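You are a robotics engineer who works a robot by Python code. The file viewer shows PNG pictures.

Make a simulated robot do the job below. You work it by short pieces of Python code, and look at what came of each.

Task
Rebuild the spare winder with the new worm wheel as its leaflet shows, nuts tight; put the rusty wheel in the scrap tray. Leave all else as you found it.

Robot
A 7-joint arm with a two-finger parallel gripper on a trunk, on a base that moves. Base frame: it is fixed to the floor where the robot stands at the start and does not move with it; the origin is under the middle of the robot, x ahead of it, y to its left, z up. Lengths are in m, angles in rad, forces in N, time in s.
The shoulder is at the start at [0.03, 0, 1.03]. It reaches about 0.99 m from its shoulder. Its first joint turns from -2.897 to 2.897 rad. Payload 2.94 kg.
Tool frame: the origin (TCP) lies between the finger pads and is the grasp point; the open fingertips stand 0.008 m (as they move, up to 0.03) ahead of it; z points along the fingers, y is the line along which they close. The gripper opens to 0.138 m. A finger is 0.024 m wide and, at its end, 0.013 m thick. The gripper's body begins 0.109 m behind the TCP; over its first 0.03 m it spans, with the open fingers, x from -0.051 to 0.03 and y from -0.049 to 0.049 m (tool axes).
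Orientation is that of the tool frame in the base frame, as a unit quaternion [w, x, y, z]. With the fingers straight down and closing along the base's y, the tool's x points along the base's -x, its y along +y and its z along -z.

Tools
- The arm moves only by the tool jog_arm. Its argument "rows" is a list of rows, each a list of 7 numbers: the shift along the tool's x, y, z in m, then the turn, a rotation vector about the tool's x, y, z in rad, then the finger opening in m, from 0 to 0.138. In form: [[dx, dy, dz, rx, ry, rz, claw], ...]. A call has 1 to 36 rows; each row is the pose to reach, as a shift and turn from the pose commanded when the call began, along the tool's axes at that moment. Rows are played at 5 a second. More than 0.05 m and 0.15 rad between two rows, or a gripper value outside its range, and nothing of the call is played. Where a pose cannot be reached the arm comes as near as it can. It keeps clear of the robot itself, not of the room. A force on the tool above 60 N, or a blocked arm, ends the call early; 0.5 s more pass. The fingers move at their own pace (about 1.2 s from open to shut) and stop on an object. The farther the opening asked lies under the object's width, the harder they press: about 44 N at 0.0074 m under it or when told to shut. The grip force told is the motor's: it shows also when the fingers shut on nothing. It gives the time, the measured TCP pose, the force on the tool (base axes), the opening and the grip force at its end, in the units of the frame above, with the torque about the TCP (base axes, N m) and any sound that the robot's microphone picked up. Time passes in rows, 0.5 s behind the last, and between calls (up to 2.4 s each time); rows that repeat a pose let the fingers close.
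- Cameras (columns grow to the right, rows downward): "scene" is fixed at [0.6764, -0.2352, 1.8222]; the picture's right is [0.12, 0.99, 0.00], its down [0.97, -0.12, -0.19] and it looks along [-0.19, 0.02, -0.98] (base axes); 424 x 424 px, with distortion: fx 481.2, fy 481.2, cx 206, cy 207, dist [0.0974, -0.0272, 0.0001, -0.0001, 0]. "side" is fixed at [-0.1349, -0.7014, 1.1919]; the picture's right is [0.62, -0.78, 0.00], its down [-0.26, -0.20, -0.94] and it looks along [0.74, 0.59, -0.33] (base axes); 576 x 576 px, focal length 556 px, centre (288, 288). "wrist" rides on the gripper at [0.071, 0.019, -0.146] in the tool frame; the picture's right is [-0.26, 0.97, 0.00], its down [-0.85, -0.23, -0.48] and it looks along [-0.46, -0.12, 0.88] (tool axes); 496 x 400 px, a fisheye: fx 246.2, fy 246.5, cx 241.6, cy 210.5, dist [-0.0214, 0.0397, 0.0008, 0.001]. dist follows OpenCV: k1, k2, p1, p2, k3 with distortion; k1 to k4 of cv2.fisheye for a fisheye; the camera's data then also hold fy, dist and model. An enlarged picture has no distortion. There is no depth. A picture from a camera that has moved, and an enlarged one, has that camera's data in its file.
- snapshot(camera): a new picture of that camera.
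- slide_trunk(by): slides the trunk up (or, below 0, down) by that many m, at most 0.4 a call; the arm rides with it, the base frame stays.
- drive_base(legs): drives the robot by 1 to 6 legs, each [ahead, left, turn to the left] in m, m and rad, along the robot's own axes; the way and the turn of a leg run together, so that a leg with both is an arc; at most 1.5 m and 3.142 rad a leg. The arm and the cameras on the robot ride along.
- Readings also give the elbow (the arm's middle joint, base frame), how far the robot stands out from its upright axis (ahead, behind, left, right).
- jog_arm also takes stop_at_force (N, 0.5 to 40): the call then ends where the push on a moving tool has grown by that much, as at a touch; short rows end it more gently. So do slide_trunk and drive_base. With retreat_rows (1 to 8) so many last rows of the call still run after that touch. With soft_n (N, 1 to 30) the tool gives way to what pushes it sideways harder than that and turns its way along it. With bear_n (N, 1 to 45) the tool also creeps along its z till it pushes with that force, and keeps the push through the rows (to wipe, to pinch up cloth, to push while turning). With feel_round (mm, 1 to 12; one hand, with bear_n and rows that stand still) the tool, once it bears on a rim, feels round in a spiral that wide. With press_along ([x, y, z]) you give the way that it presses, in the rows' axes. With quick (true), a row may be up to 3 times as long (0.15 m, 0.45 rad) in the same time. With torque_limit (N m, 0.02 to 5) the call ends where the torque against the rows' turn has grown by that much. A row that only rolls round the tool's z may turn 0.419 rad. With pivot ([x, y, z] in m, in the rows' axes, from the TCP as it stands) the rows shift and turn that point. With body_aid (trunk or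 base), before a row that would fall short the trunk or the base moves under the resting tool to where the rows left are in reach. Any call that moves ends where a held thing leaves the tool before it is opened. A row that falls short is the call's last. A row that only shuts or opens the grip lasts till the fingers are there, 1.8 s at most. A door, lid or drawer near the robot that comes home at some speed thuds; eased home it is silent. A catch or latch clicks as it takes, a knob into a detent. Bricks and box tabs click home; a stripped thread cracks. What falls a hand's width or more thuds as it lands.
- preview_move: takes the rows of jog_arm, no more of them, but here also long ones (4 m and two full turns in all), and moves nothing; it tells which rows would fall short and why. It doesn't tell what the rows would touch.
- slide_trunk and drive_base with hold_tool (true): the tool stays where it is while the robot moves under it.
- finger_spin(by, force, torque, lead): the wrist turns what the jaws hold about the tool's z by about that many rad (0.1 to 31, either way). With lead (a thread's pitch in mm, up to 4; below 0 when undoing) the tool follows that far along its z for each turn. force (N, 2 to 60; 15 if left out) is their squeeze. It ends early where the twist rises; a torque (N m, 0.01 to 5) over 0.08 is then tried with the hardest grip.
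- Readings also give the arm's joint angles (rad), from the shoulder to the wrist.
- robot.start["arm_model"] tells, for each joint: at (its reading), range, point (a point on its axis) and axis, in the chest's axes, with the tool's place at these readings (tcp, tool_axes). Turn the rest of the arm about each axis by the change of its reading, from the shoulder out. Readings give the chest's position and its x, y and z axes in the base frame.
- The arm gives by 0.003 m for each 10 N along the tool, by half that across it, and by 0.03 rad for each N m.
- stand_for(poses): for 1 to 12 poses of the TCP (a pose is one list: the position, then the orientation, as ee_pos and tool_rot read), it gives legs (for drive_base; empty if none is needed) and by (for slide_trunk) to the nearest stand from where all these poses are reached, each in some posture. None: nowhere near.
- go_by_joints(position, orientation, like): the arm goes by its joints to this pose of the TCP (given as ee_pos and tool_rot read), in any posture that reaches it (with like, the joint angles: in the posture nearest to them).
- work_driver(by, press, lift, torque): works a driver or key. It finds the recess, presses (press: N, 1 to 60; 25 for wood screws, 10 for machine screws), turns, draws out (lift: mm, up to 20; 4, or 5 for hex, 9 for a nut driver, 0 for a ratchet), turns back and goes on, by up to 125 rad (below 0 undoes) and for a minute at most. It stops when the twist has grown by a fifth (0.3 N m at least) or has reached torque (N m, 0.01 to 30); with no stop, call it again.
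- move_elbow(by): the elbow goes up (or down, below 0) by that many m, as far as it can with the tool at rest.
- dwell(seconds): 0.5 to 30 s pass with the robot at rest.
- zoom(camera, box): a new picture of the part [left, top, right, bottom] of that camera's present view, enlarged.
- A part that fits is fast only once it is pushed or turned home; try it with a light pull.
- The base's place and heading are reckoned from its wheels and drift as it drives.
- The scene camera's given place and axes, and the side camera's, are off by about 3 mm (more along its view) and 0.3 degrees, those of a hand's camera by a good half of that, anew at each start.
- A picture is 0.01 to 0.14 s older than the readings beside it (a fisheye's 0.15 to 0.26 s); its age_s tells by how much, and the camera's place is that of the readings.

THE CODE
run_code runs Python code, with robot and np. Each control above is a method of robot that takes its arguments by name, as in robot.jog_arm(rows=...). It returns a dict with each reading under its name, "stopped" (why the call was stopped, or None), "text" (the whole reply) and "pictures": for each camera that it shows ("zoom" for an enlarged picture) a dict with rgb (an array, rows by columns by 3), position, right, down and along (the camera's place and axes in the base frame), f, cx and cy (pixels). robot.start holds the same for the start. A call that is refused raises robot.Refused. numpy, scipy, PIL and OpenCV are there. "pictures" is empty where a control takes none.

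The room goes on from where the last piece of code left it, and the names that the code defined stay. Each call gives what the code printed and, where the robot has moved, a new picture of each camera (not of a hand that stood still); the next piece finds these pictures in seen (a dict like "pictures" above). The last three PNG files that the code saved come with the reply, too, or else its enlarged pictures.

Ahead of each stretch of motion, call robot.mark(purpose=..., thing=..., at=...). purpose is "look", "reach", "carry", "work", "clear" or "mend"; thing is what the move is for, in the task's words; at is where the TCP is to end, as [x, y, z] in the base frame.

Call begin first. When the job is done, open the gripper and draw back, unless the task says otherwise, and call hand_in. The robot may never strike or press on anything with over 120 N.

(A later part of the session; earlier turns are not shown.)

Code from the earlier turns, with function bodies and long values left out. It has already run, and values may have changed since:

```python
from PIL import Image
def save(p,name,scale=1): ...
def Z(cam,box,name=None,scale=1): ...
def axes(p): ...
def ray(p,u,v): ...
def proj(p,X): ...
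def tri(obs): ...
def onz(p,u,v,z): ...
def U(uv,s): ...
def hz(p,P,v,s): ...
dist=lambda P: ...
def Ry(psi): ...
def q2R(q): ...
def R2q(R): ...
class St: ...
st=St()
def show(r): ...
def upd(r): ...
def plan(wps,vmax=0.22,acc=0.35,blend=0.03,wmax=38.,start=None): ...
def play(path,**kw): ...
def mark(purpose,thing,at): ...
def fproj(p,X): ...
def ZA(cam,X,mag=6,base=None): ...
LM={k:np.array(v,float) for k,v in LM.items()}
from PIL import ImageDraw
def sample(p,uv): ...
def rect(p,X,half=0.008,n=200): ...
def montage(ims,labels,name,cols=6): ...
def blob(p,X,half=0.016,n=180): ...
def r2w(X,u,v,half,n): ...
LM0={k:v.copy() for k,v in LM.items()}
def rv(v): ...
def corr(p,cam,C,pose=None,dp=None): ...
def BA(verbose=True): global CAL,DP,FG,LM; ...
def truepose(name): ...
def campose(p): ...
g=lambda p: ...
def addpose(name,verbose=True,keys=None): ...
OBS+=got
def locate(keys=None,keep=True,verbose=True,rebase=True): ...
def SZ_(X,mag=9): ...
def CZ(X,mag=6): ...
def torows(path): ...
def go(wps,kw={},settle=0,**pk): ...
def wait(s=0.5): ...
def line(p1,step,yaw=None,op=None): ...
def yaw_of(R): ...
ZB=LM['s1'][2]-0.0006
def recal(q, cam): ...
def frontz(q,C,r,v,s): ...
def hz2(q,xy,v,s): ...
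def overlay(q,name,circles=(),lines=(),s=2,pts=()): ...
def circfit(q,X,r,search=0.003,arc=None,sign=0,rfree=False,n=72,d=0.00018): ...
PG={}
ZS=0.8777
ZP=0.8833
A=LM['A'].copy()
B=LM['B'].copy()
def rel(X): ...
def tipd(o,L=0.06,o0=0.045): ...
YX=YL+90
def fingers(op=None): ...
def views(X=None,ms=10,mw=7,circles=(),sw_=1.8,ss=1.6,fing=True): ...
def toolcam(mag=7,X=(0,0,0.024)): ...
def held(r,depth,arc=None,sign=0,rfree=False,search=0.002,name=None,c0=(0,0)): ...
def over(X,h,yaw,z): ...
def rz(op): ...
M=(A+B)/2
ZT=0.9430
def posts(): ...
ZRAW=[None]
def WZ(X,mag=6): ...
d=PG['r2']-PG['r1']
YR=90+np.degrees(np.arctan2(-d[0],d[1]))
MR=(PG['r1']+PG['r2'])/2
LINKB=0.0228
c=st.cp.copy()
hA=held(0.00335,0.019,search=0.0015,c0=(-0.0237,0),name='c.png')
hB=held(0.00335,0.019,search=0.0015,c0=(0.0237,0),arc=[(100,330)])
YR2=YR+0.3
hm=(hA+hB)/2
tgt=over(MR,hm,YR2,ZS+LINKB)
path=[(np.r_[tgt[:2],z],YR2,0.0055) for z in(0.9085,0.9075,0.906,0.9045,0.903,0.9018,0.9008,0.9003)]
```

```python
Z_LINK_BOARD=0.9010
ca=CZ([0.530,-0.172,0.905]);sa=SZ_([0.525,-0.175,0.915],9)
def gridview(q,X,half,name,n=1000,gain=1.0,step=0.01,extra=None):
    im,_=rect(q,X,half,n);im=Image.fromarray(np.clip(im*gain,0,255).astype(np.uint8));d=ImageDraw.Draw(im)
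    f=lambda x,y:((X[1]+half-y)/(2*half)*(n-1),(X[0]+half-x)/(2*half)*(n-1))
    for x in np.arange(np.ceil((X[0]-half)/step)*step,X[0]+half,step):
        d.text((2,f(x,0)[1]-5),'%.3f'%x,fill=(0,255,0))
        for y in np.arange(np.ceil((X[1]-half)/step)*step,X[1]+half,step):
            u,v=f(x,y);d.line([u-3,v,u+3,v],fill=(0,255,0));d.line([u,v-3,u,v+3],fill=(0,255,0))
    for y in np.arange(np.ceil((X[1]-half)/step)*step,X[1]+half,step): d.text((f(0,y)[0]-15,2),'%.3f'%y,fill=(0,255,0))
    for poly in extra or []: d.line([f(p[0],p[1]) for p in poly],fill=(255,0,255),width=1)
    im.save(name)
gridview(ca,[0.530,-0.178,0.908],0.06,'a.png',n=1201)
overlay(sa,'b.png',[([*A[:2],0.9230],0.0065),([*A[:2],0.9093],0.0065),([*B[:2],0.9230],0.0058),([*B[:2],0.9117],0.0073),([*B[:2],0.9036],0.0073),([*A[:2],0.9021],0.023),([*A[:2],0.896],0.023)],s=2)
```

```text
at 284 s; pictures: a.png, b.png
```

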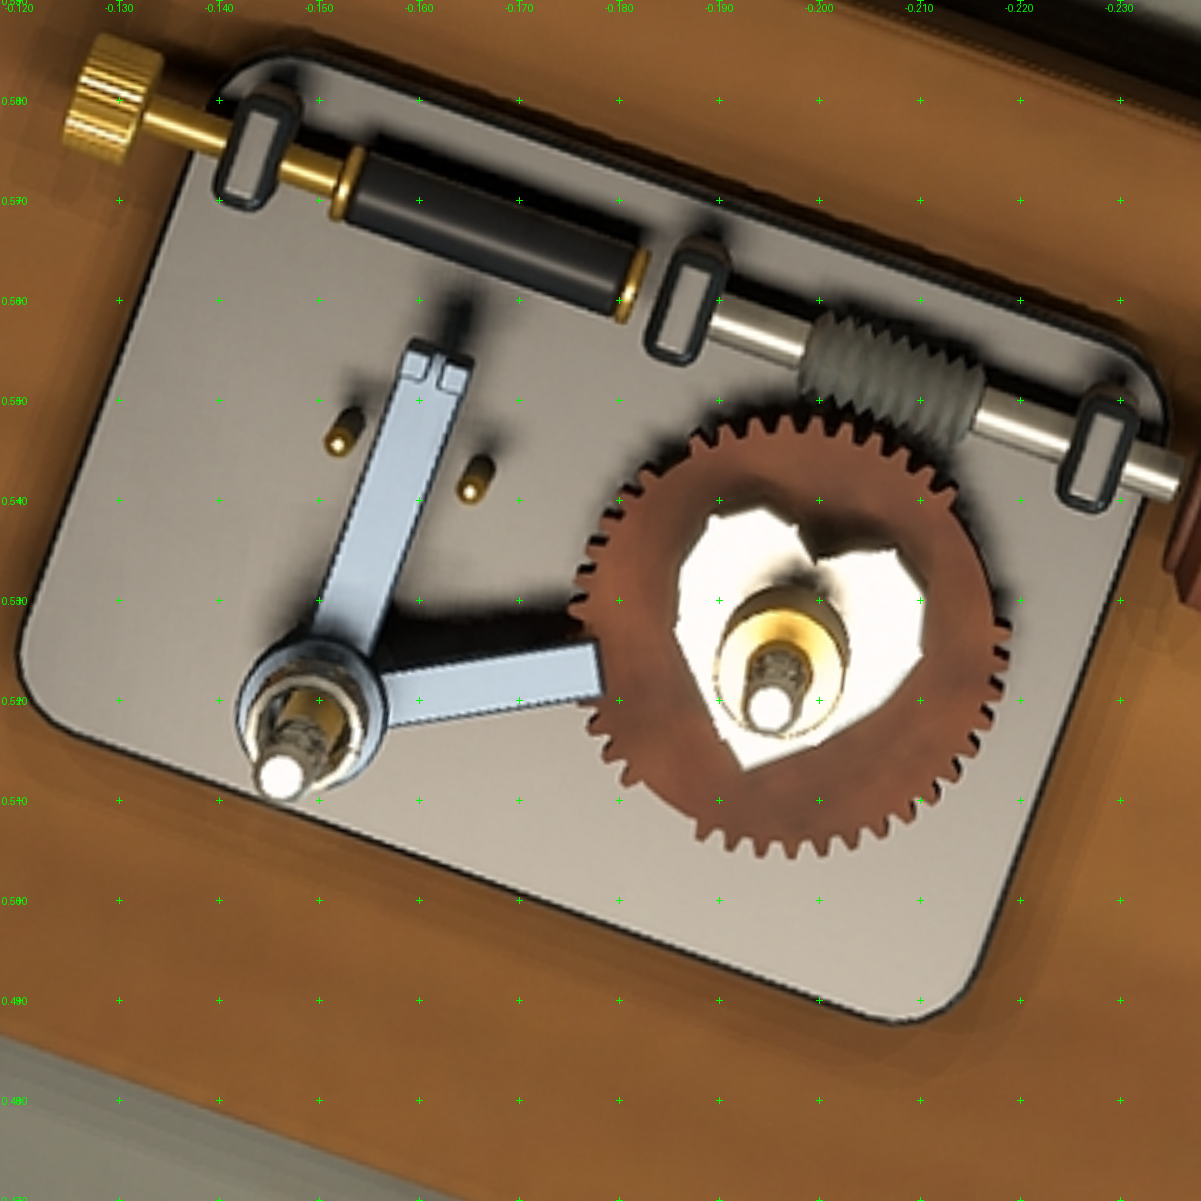

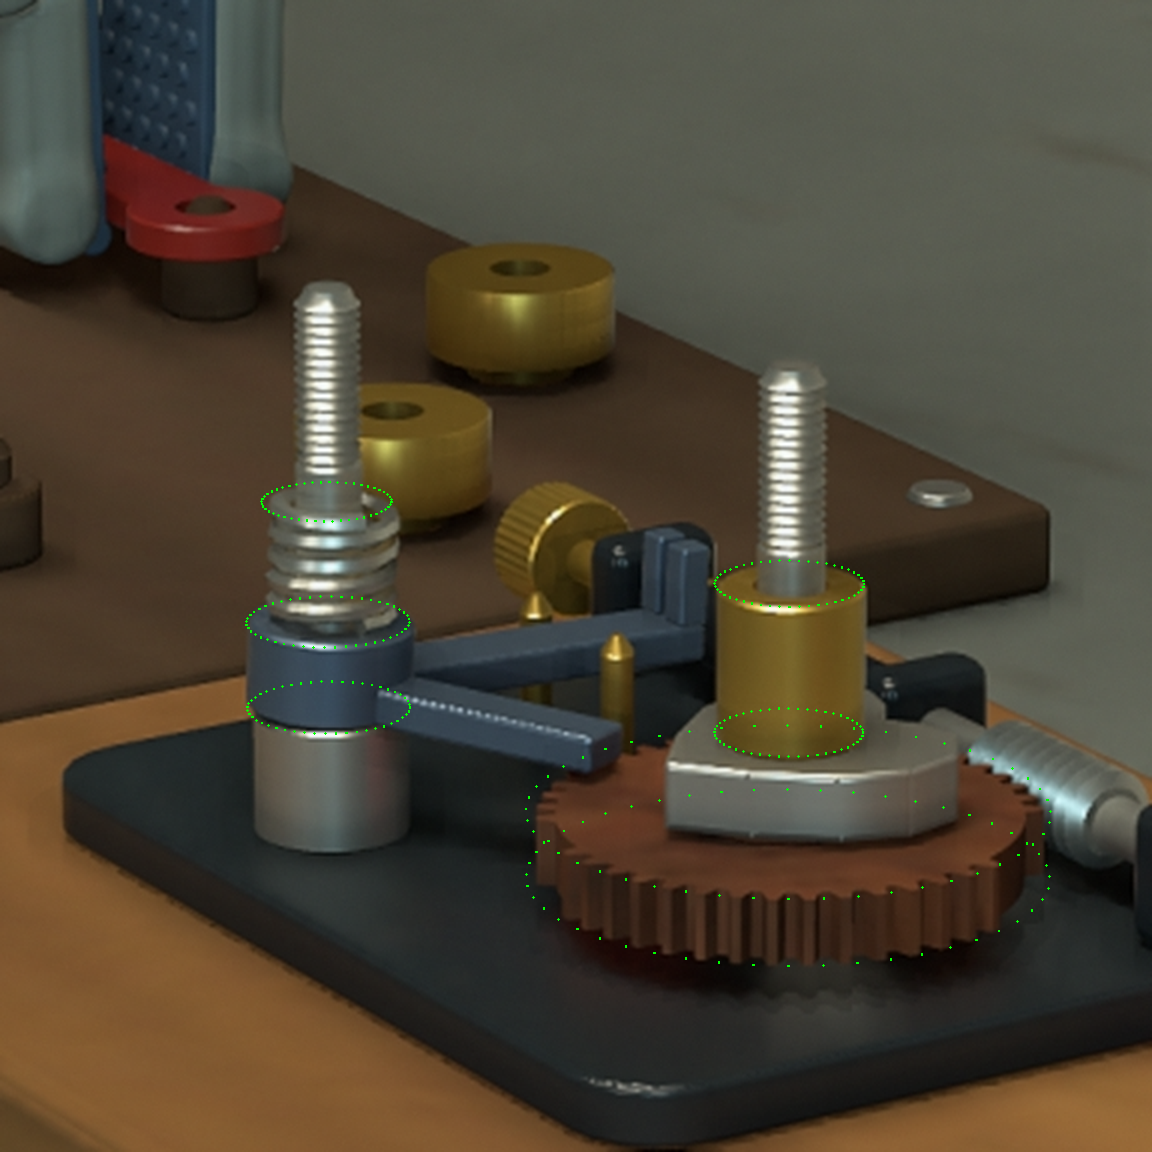

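```python
A=A+[0.0001,0.0001,0];B=B+[0.0002,0.0001,0]
ZH=0.992
def to_winder(tgt,yaw,op,op0=None,vfin=0.02,settle=3,last=0.006,zh=ZH):
    c=st.cp.copy();y0=yaw_of(st.R);tgt=np.array(tgt,float);op0=st.op if op0 is None else op0
    d=tgt[:2]-c[:2];L=np.linalg.norm(d);via=tgt[:2]-d/L*min(0.06,L/2)
    return go([([c[0],c[1],c[2]+0.012],y0,op0,0.05),([c[0],c[1],c[2]+0.055],y0+(yaw-y0)*0.1,op0,0.14),([*via,zh],yaw-(yaw-y0)*0.15,op),([*tgt[:2],zh],yaw,op),(tgt+[0,0,last],yaw,op,0.07),(tgt,yaw,op,vfin)],blend=[0.002,0.03,0.03,0.014,0.002],settle=settle)
def to_board(tgt,yaw,zfree,settle=3,vup=0.035,zh=None):
    c=st.cp.copy();y0=yaw_of(st.R);tgt=np.array(tgt,float);op=st.op;zh=zh or max(ZH+0.003,zfree+0.025)
    d=tgt[:2]-c[:2];L=np.linalg.norm(d);via=c[:2]+d/L*min(0.07,L/2)
    return go([([c[0],c[1],zfree],y0,op,vup),([c[0],c[1],zh],y0,op,0.1),([*via,zh],y0+(yaw-y0)*0.35,op),([*tgt[:2],tgt[2]+0.04],yaw,op),(tgt+[0,0,0.005],yaw,op,0.08),(tgt,yaw,op,0.015)],blend=[0.002,0.018,0.03,0.022,0.002],settle=settle)
mark('clear','link',st.cp+[0,0,0.03])
play([(st.cp+[0,0,0.0005],YR2,0.021)])
YS=30
tgt=np.array([B[0],B[1]-0.0003,0.9160+rz(0.0116)])
mark('reach','spring',tgt)
to_winder(tgt,YS,0.021)
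locate();posts()
print(rel([B[0],B[1],0.923]))
views([B[0],B[1],0.922],ms=10,mw=7,circles=[([B[0],B[1],0.9225],0.0058)])
save(CZ(MR),'c.png',1.5)
```

```text
t 284.4 pos [0.6991, 0.0354, 0.9017] yaw 70.72 lean [ 0.0056 -0.0009] F [0.2, 0.6, -0.2] T [-0.02, 0.01, -0.01] op 0.0209 ff 0.1 stop None
   > joints allow a turn about the tool's z of: [4.189, -2.094]
   rows 1 measured-commanded mm [-0.69 -0.14  0.9 ]
t 287.8 pos [0.5194, -0.1491, 0.9399] yaw 30.02 lean [-0.001   0.0039] F [-0.3, -0.6, -0.2] T [0.03, 0.0, -0.04] op 0.0209 ff 0.1 stop None
   > mean force: [0.55, 0.38, 0.18]
   > joints allow a turn about the tool's z of: [4.014, -2.967]
   rows 17 measured-commanded mm [ 0.81  0.83 -0.38]
locate ['w1', 'w2', 'w3', 'w4', 's1', 's2', 's4'] of 7 rms 0.35 true [ 0.5188 -0.1494  0.9404] yaw 30.12 lean [-0.0026  0.0031] true-cmd [0.2  0.51 0.16] true-ee [-0.61 -0.32  0.54]
A top off by mm [-0.72 -1.06] 4.1
B top off by mm [-1.16  1.04] 5.0
[-0.13 -0.29  8.49]
at 288 s; pictures: scene, wrist, side, b.png, a.png, c.png
```

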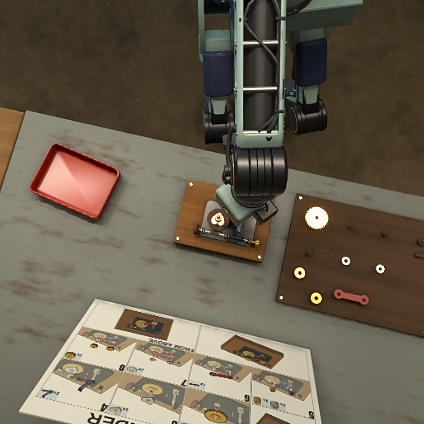

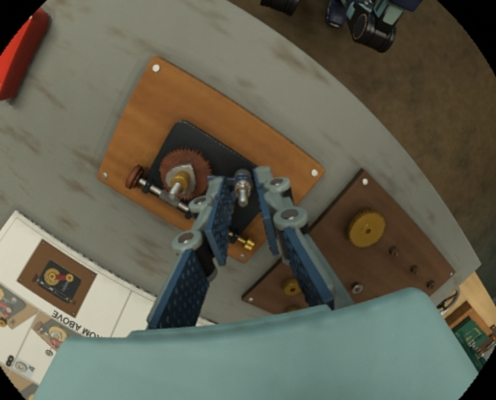

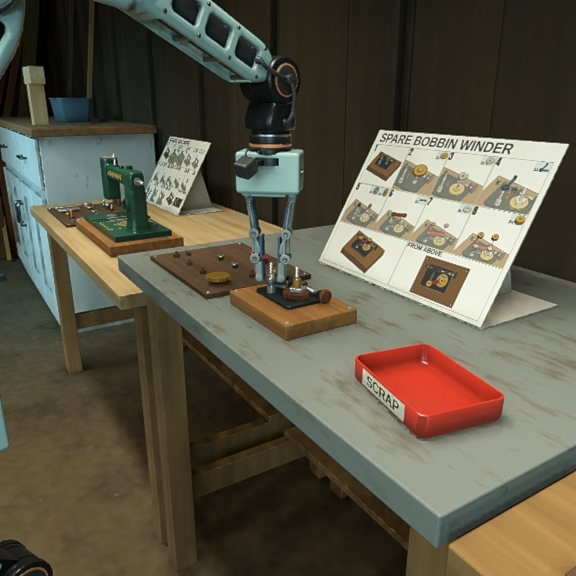

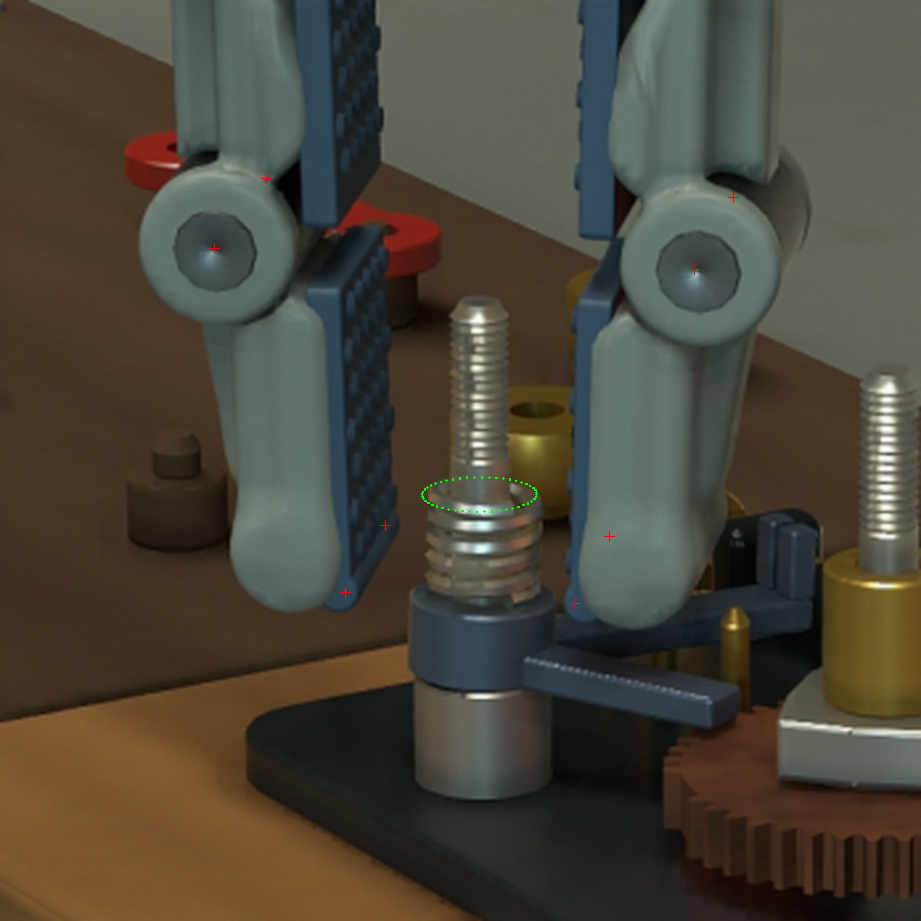

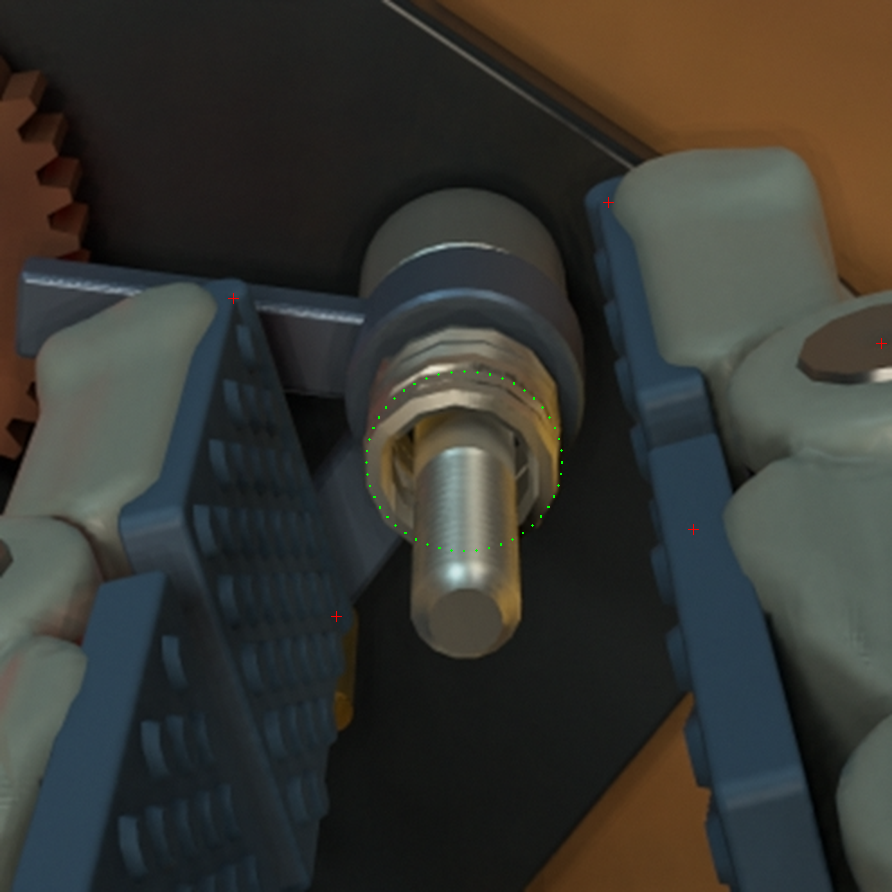

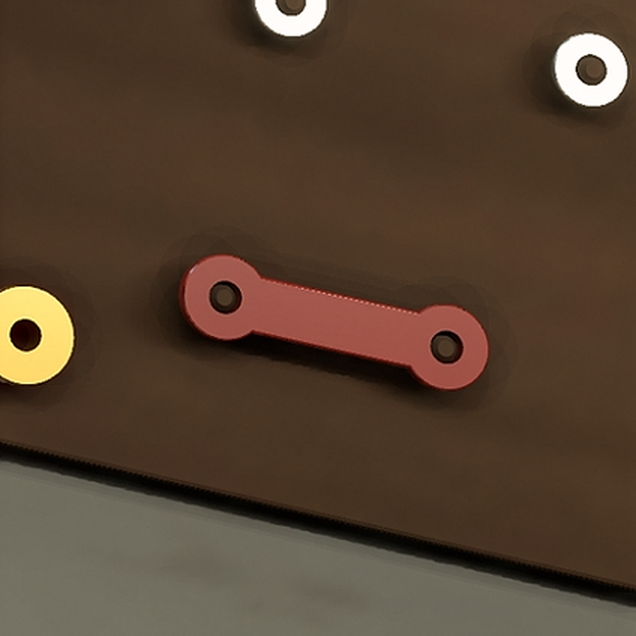

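```python
OBS=[o for o in OBS if not(o[0]==st.name and o[2] in('At','Bt'))]
c=np.array([B[0]+0.0001,B[1]-0.0002,0.9403])
mark('reach','spring',c)
play([(c,YS,0.0082),(c,YS,0.0082)])
assert st.r['finger_force']>5
SPB=0.9403-0.9117
tgt=np.array([*PG['q1'][:2],ZP+0.003+SPB])
mark('carry','spring',tgt)
to_board(tgt,YS-10,0.975)
locate()
print('peg - axis',np.round((PG['q1']-st.P-st.RT@[0,0,SPB])*1000,2))
views(PG['q1']+[0,0,0.006],ms=12,mw=7,circles=[(PG['q1'],0.0016),([*PG['q1'][:2],ZB],0.00575),(st.P+st.RT@[0,0,SPB-0.011],0.0058,(255,0,0)),(st.P+st.RT@[0,0,SPB],0.0058,(255,0,0))])
```

```text
t 288.4 pos [0.519, -0.1494, 0.9402] yaw 30.27 lean [ 0.0084 -0.0081] F [0.1, 0.5, -0.2] T [-0.03, -0.01, 0.01] op 0.0118 ff 14.7 stop None
   > joints allow a turn about the tool's z of: [4.538, -2.967]
   rows 2 measured-commanded mm [ 0.31  0.43 -0.1 ]
t 292.2 pos [0.6088, -0.0267, 0.9153] yaw 19.92 lean [ 0.005  -0.0052] F [0.2, 0.4, -0.6] T [-0.01, 0.01, 0.0] op 0.0116 ff 19.9 stop None
   > mean force: [0.02, 0.09, -0.16]
   > joints allow a turn about the tool's z of: [3.84, -3.142]
   rows 17 measured-commanded mm [0.62 0.73 0.4 ]
locate ['w2', 'w4', 's1', 's2', 's4'] of 5 rms 0.50 true [ 0.6081 -0.0276  0.9143] yaw 20.02 lean [ 0.0054 -0.0059] true-cmd [-0.06 -0.14 -0.64] true-ee [-0.68 -0.86 -1.04]
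peg - axis [-0.09  0.31 -2.36]
at 292 s; pictures: scene, wrist, side, b.png, a.png
```

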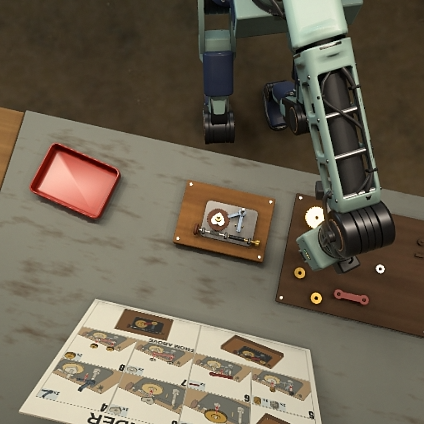

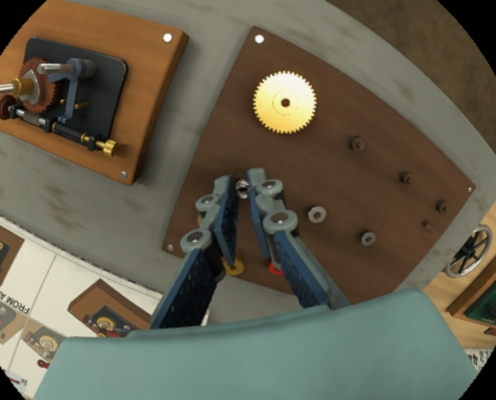

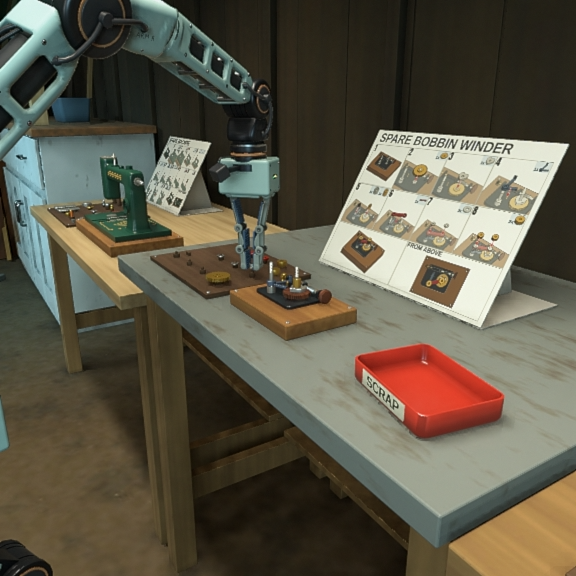

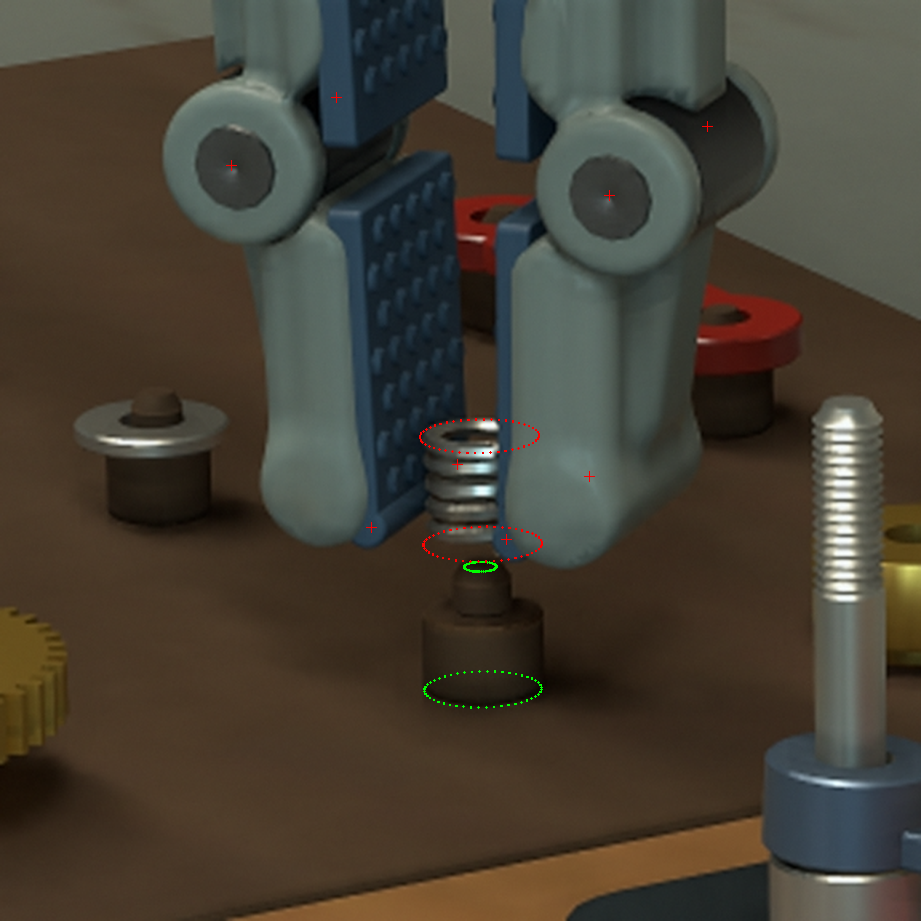

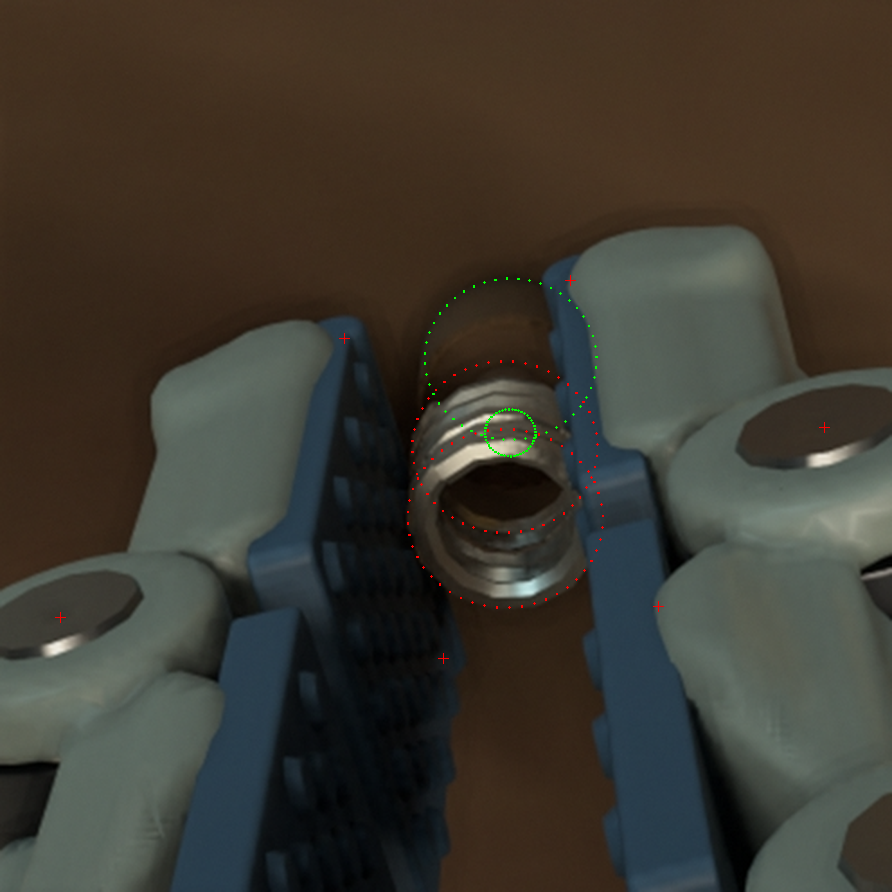

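```python
def lower(tgt,yaw,first=0.002,force=6):
    z0=st.cp[2];n=max(3,int(np.ceil((z0-tgt[2])/0.0016)))
    zs=np.r_[z0-0.0005,np.linspace(z0-0.002,tgt[2]+0.0006,n-1),tgt[2]]
    return play([(np.r_[tgt[:2],z],yaw,st.op) for z in zs],stop_at_force=force)
tgt=np.array([*PG['q1'][:2],ZS+SPB-0.0004])
mark('carry','spring',tgt)
lower(tgt,YS-10)
assert not st.r['stopped']
Z_SPRING_BOARD=tgt[2]
mark('clear','spring',st.cp+[0,0,0.03])
play([(st.cp,YS-10,0.0215)])
tgt=np.array([A[0],A[1],0.9150+rz(0.013)])
mark('reach','sleeve',tgt)
to_winder(tgt,0,0.022)
locate()
print(rel([A[0],A[1],0.923]))
views([A[0],A[1],0.920],ms=10,mw=7,circles=[([A[0],A[1],0.923],0.0065),([A[0],A[1],ZT],0.0018)])
save(SZ_(PG['q1'],12),'c.png',1.2)
```

```text
t 293.8 pos [0.6074, -0.0277, 0.9083] yaw 20.04 lean [ 0.0043 -0.0013] F [-0.8, 0.6, 2.6] T [-0.02, 0.0, 0.01] op 0.0116 ff 19.8 stop None
   > joints allow a turn about the tool's z of: [3.84, -3.142]
   rows 7 measured-commanded mm [-0.78 -0.27  2.4 ]
t 294.4 pos [0.6093, -0.0284, 0.9056] yaw 20.04 lean [ 0.0043 -0.0013] F [1.3, 0.5, -0.2] T [-0.02, -0.03, 0.02] op 0.0221 ff 0.1 stop None
   > mean force: [-0.28, 0.07, 1.08]
   > joints allow a turn about the tool's z of: [3.84, -3.142]
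   rows 1 measured-commanded mm [ 1.12 -0.97 -0.3 ]
t 297.7 pos [0.5251, -0.1971, 0.9396] yaw 0.00 lean [-0.004  0.006] F [0.2, 0.4, 0.1] T [0.02, -0.02, 0.0] op 0.0221 ff 0.2 stop None
   > mean force: [-0.01, -0.05, -0.23]
   > joints allow a turn about the tool's z of: [3.491, -3.316]
   rows 16 measured-commanded mm [-0.2  -0.68  0.12]
locate ['w1', 'w2', 'w3', 'w4', 's1', 's2', 's3'] of 7 rms 0.49 true [ 0.5254 -0.1968  0.9391] yaw 0.00 lean [-0.0037  0.0068] true-cmd [ 0.09 -0.41 -0.43] true-ee [ 0.28  0.27 -0.55]
[0.01 0.24 9.88]
at 298 s; pictures: scene, wrist, side, b.png, a.png, c.png
```

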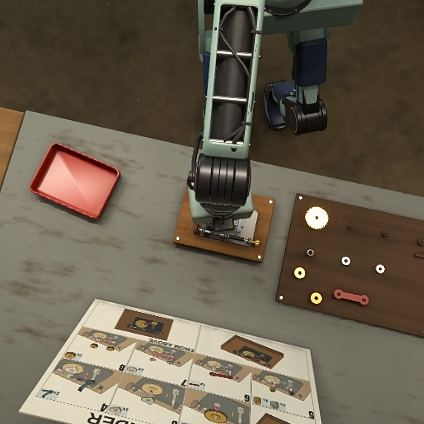

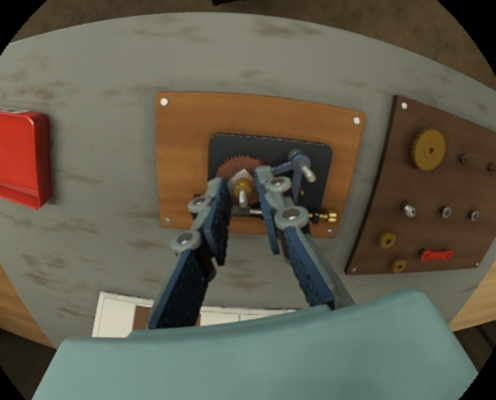

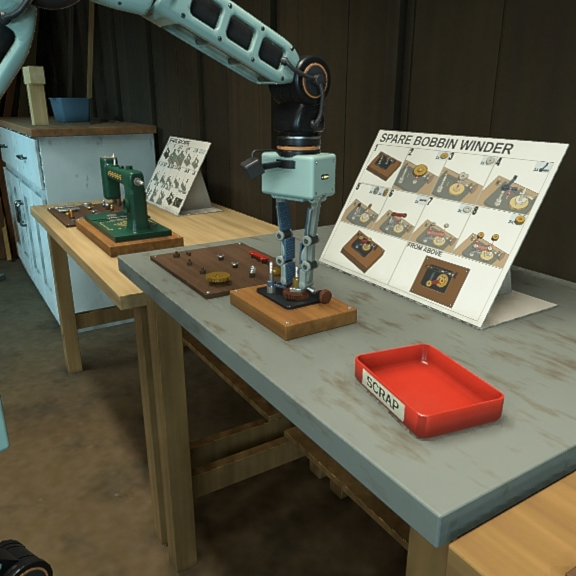

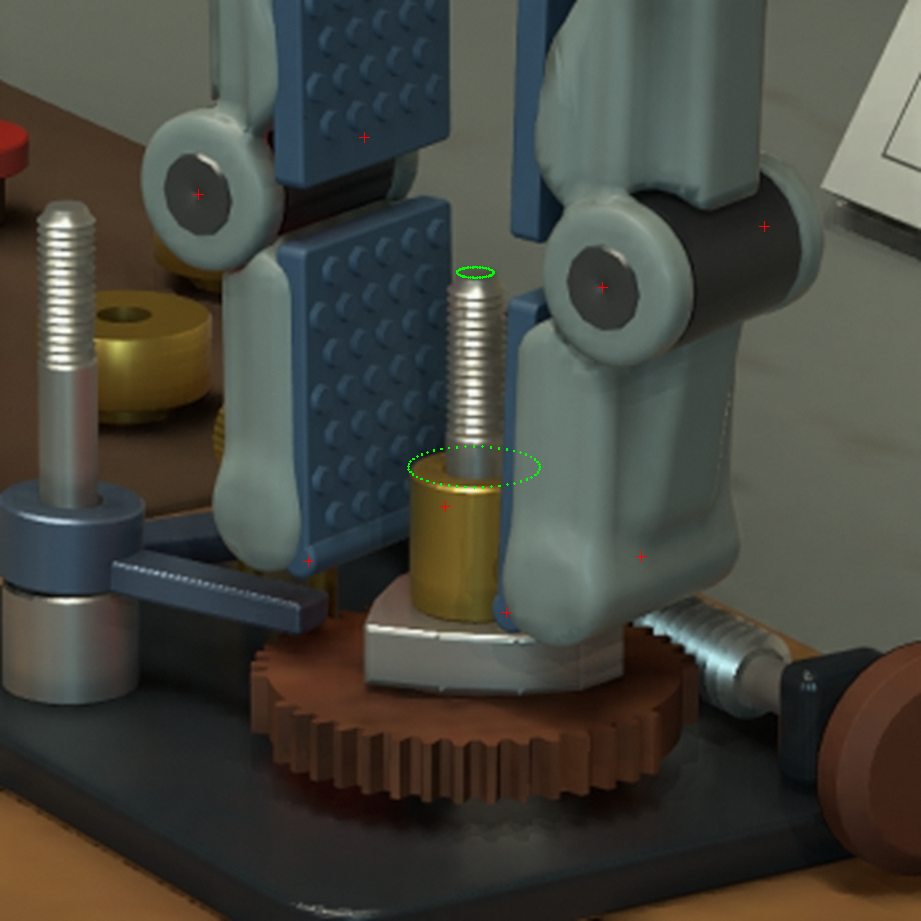

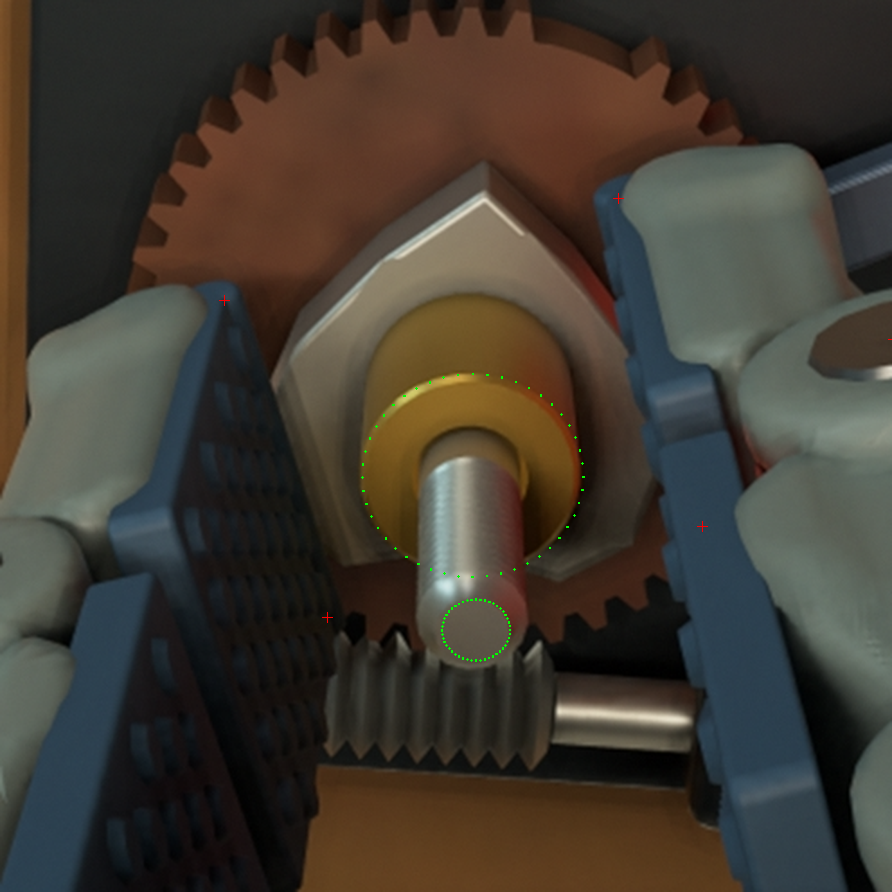

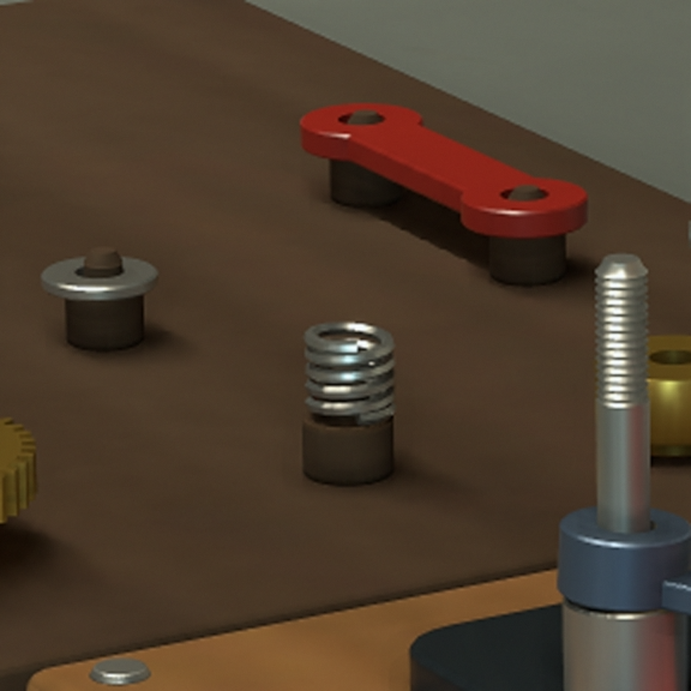

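```python
c=np.array([A[0],A[1],0.9393])
play([(c,0,0.0095),(c,0,0.0095)])
assert st.r['finger_force']>5
SLB=0.9393-0.9093
tgt=np.array([*PG['p2'][:2],ZP+0.003+SLB])
mark('carry','sleeve',tgt)
to_board(tgt,-20,0.976)
locate()
h=held(0.00335,0.0165,search=0.0012,name='c.png')
print('peg - bore',np.round((PG['p2']-st.P-st.RT@[h[0],h[1],SLB])*1000,2))
views(PG['p2']+[0,0,0.006],ms=12,mw=7,circles=[(PG['p2'],0.0016),([*PG['p2'][:2],ZB],0.005),([*PG['p2'][:2],ZS],0.005),(st.P+st.RT@h,0.0065,(255,0,0)),(st.P+st.RT@[h[0],h[1],SLB],0.0065,(255,0,0))])
```

```text
t 298.5 pos [0.5246, -0.1969, 0.9399] yaw -0.00 lean [0. 0.] F [0.2, 0.2, -0.5] T [0.03, -0.02, 0.0] op 0.0125 ff 16.4 stop None
   > joints allow a turn about the tool's z of: [3.491, -3.316]
   rows 2 measured-commanded mm [-0.7  -0.48  0.6 ]
t 302.8 pos [0.5872, 0.1234, 0.9162] yaw -19.92 lean [0. 0.] F [0.1, -0.5, 0.9] T [0.01, 0.0, -0.02] op 0.0125 ff 16.1 stop None
   > mean force: [-0.09, 0.23, 0.06]
   > joints allow a turn about the tool's z of: [2.967, -4.189]
   rows 21 measured-commanded mm [-0.49 -0.03 -0.1 ]
locate ['w2', 'w4', 's1', 's3', 's4'] of 5 rms 0.47 true [0.5877 0.1239 0.9148] yaw -19.90 lean [0.0004 0.0011] true-cmd [-0.03  0.42 -1.52] true-ee [ 0.46  0.45 -1.42]
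held centre in the tool, mm [-0.26 -0.12 16.5 ] r 3.35
peg - bore [-0.19 -0.25 -1.48]
at 303 s; pictures: scene, wrist, side, c.png, b.png, a.png
```

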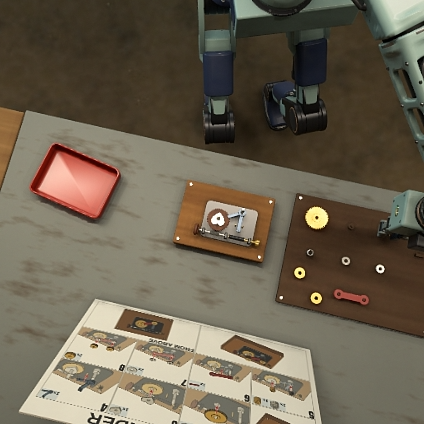

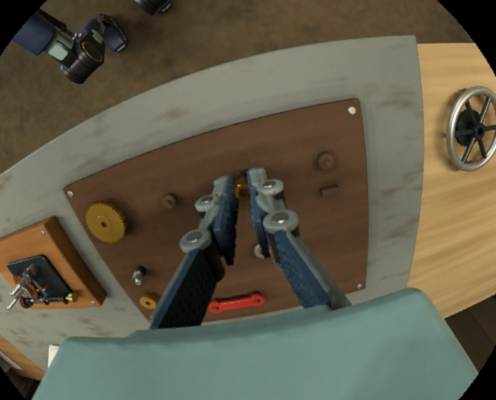

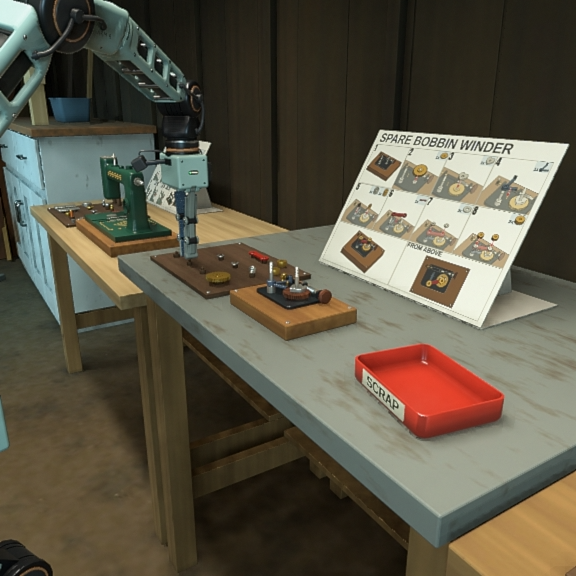

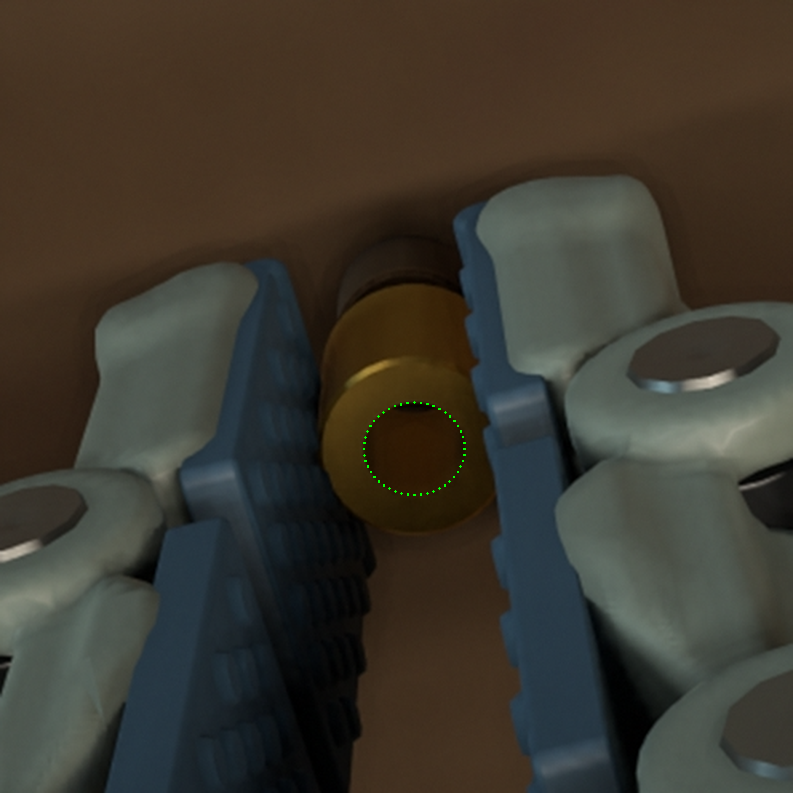

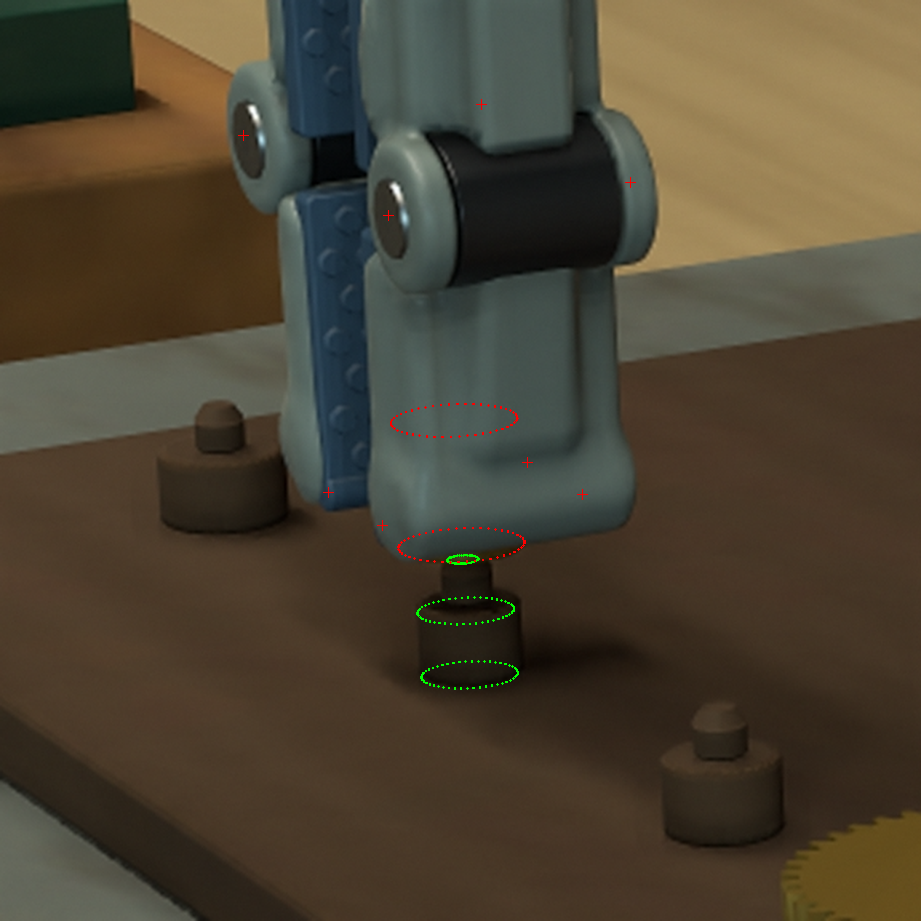

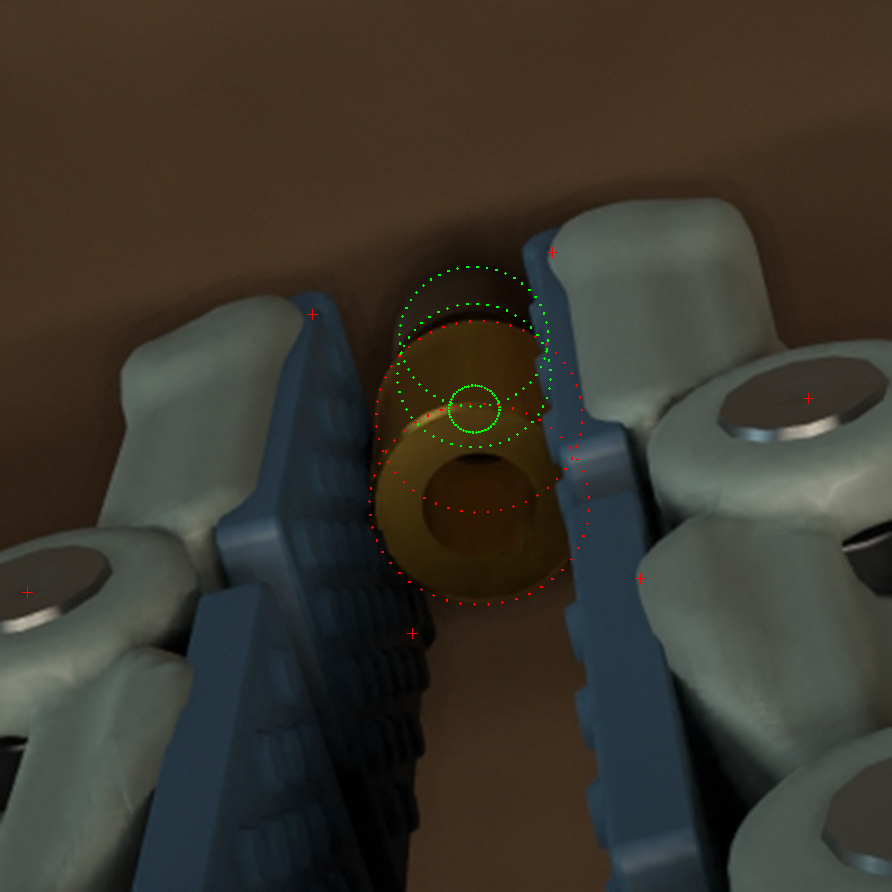

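```python
q=WZ(PG['p3']+[0.012,-0.004,-0.004],4)
c,r_,s_=circfit(q,PG['p3'],0.0016,0.0012,sign=1);print('p3 top',c-PG['p3'],s_)
c2,r2,s2=circfit(q,[*PG['p3'][:2],ZS],0.0065,0.0012,sign=1,rfree=True);print('p3 shoulder',c2-PG['p3'],r2,s2)
gridview(q,[0.622,0.186,0.8785],0.03,'a.png',n=901,gain=2.0)
q=SZ_(PG['p3']+[0.012,-0.004,-0.004],12);overlay(q,'b.png',[([*PG['p3'][:2],ZS],0.0065),(PG['p3'],0.0016)],s=1.6)
tgt=over(PG['p2'],np.r_[h[:2],SLB],-20,ZS+SLB)
mark('carry','sleeve',tgt)
lower(tgt,-20)
```

```text
p3 top [0.0004 0.0002 0.    ] 2.4586951175316845
p3 shoulder [ 0.0001  0.0003 -0.0056] 0.0068 2.5151370005057796
t 304.3 pos [0.5882, 0.1223, 0.9101] yaw -19.92 lean [0. 0.] F [-0.5, -0.4, 3.0] T [-0.02, 0.03, 0.0] op 0.0125 ff 16.0 stop None
   > joints allow a turn about the tool's z of: [2.967, -4.189]
   rows 6 measured-commanded mm [ 0.71 -1.34  2.4 ]
at 304 s; pictures: scene, wrist, side, a.png, b.png
```

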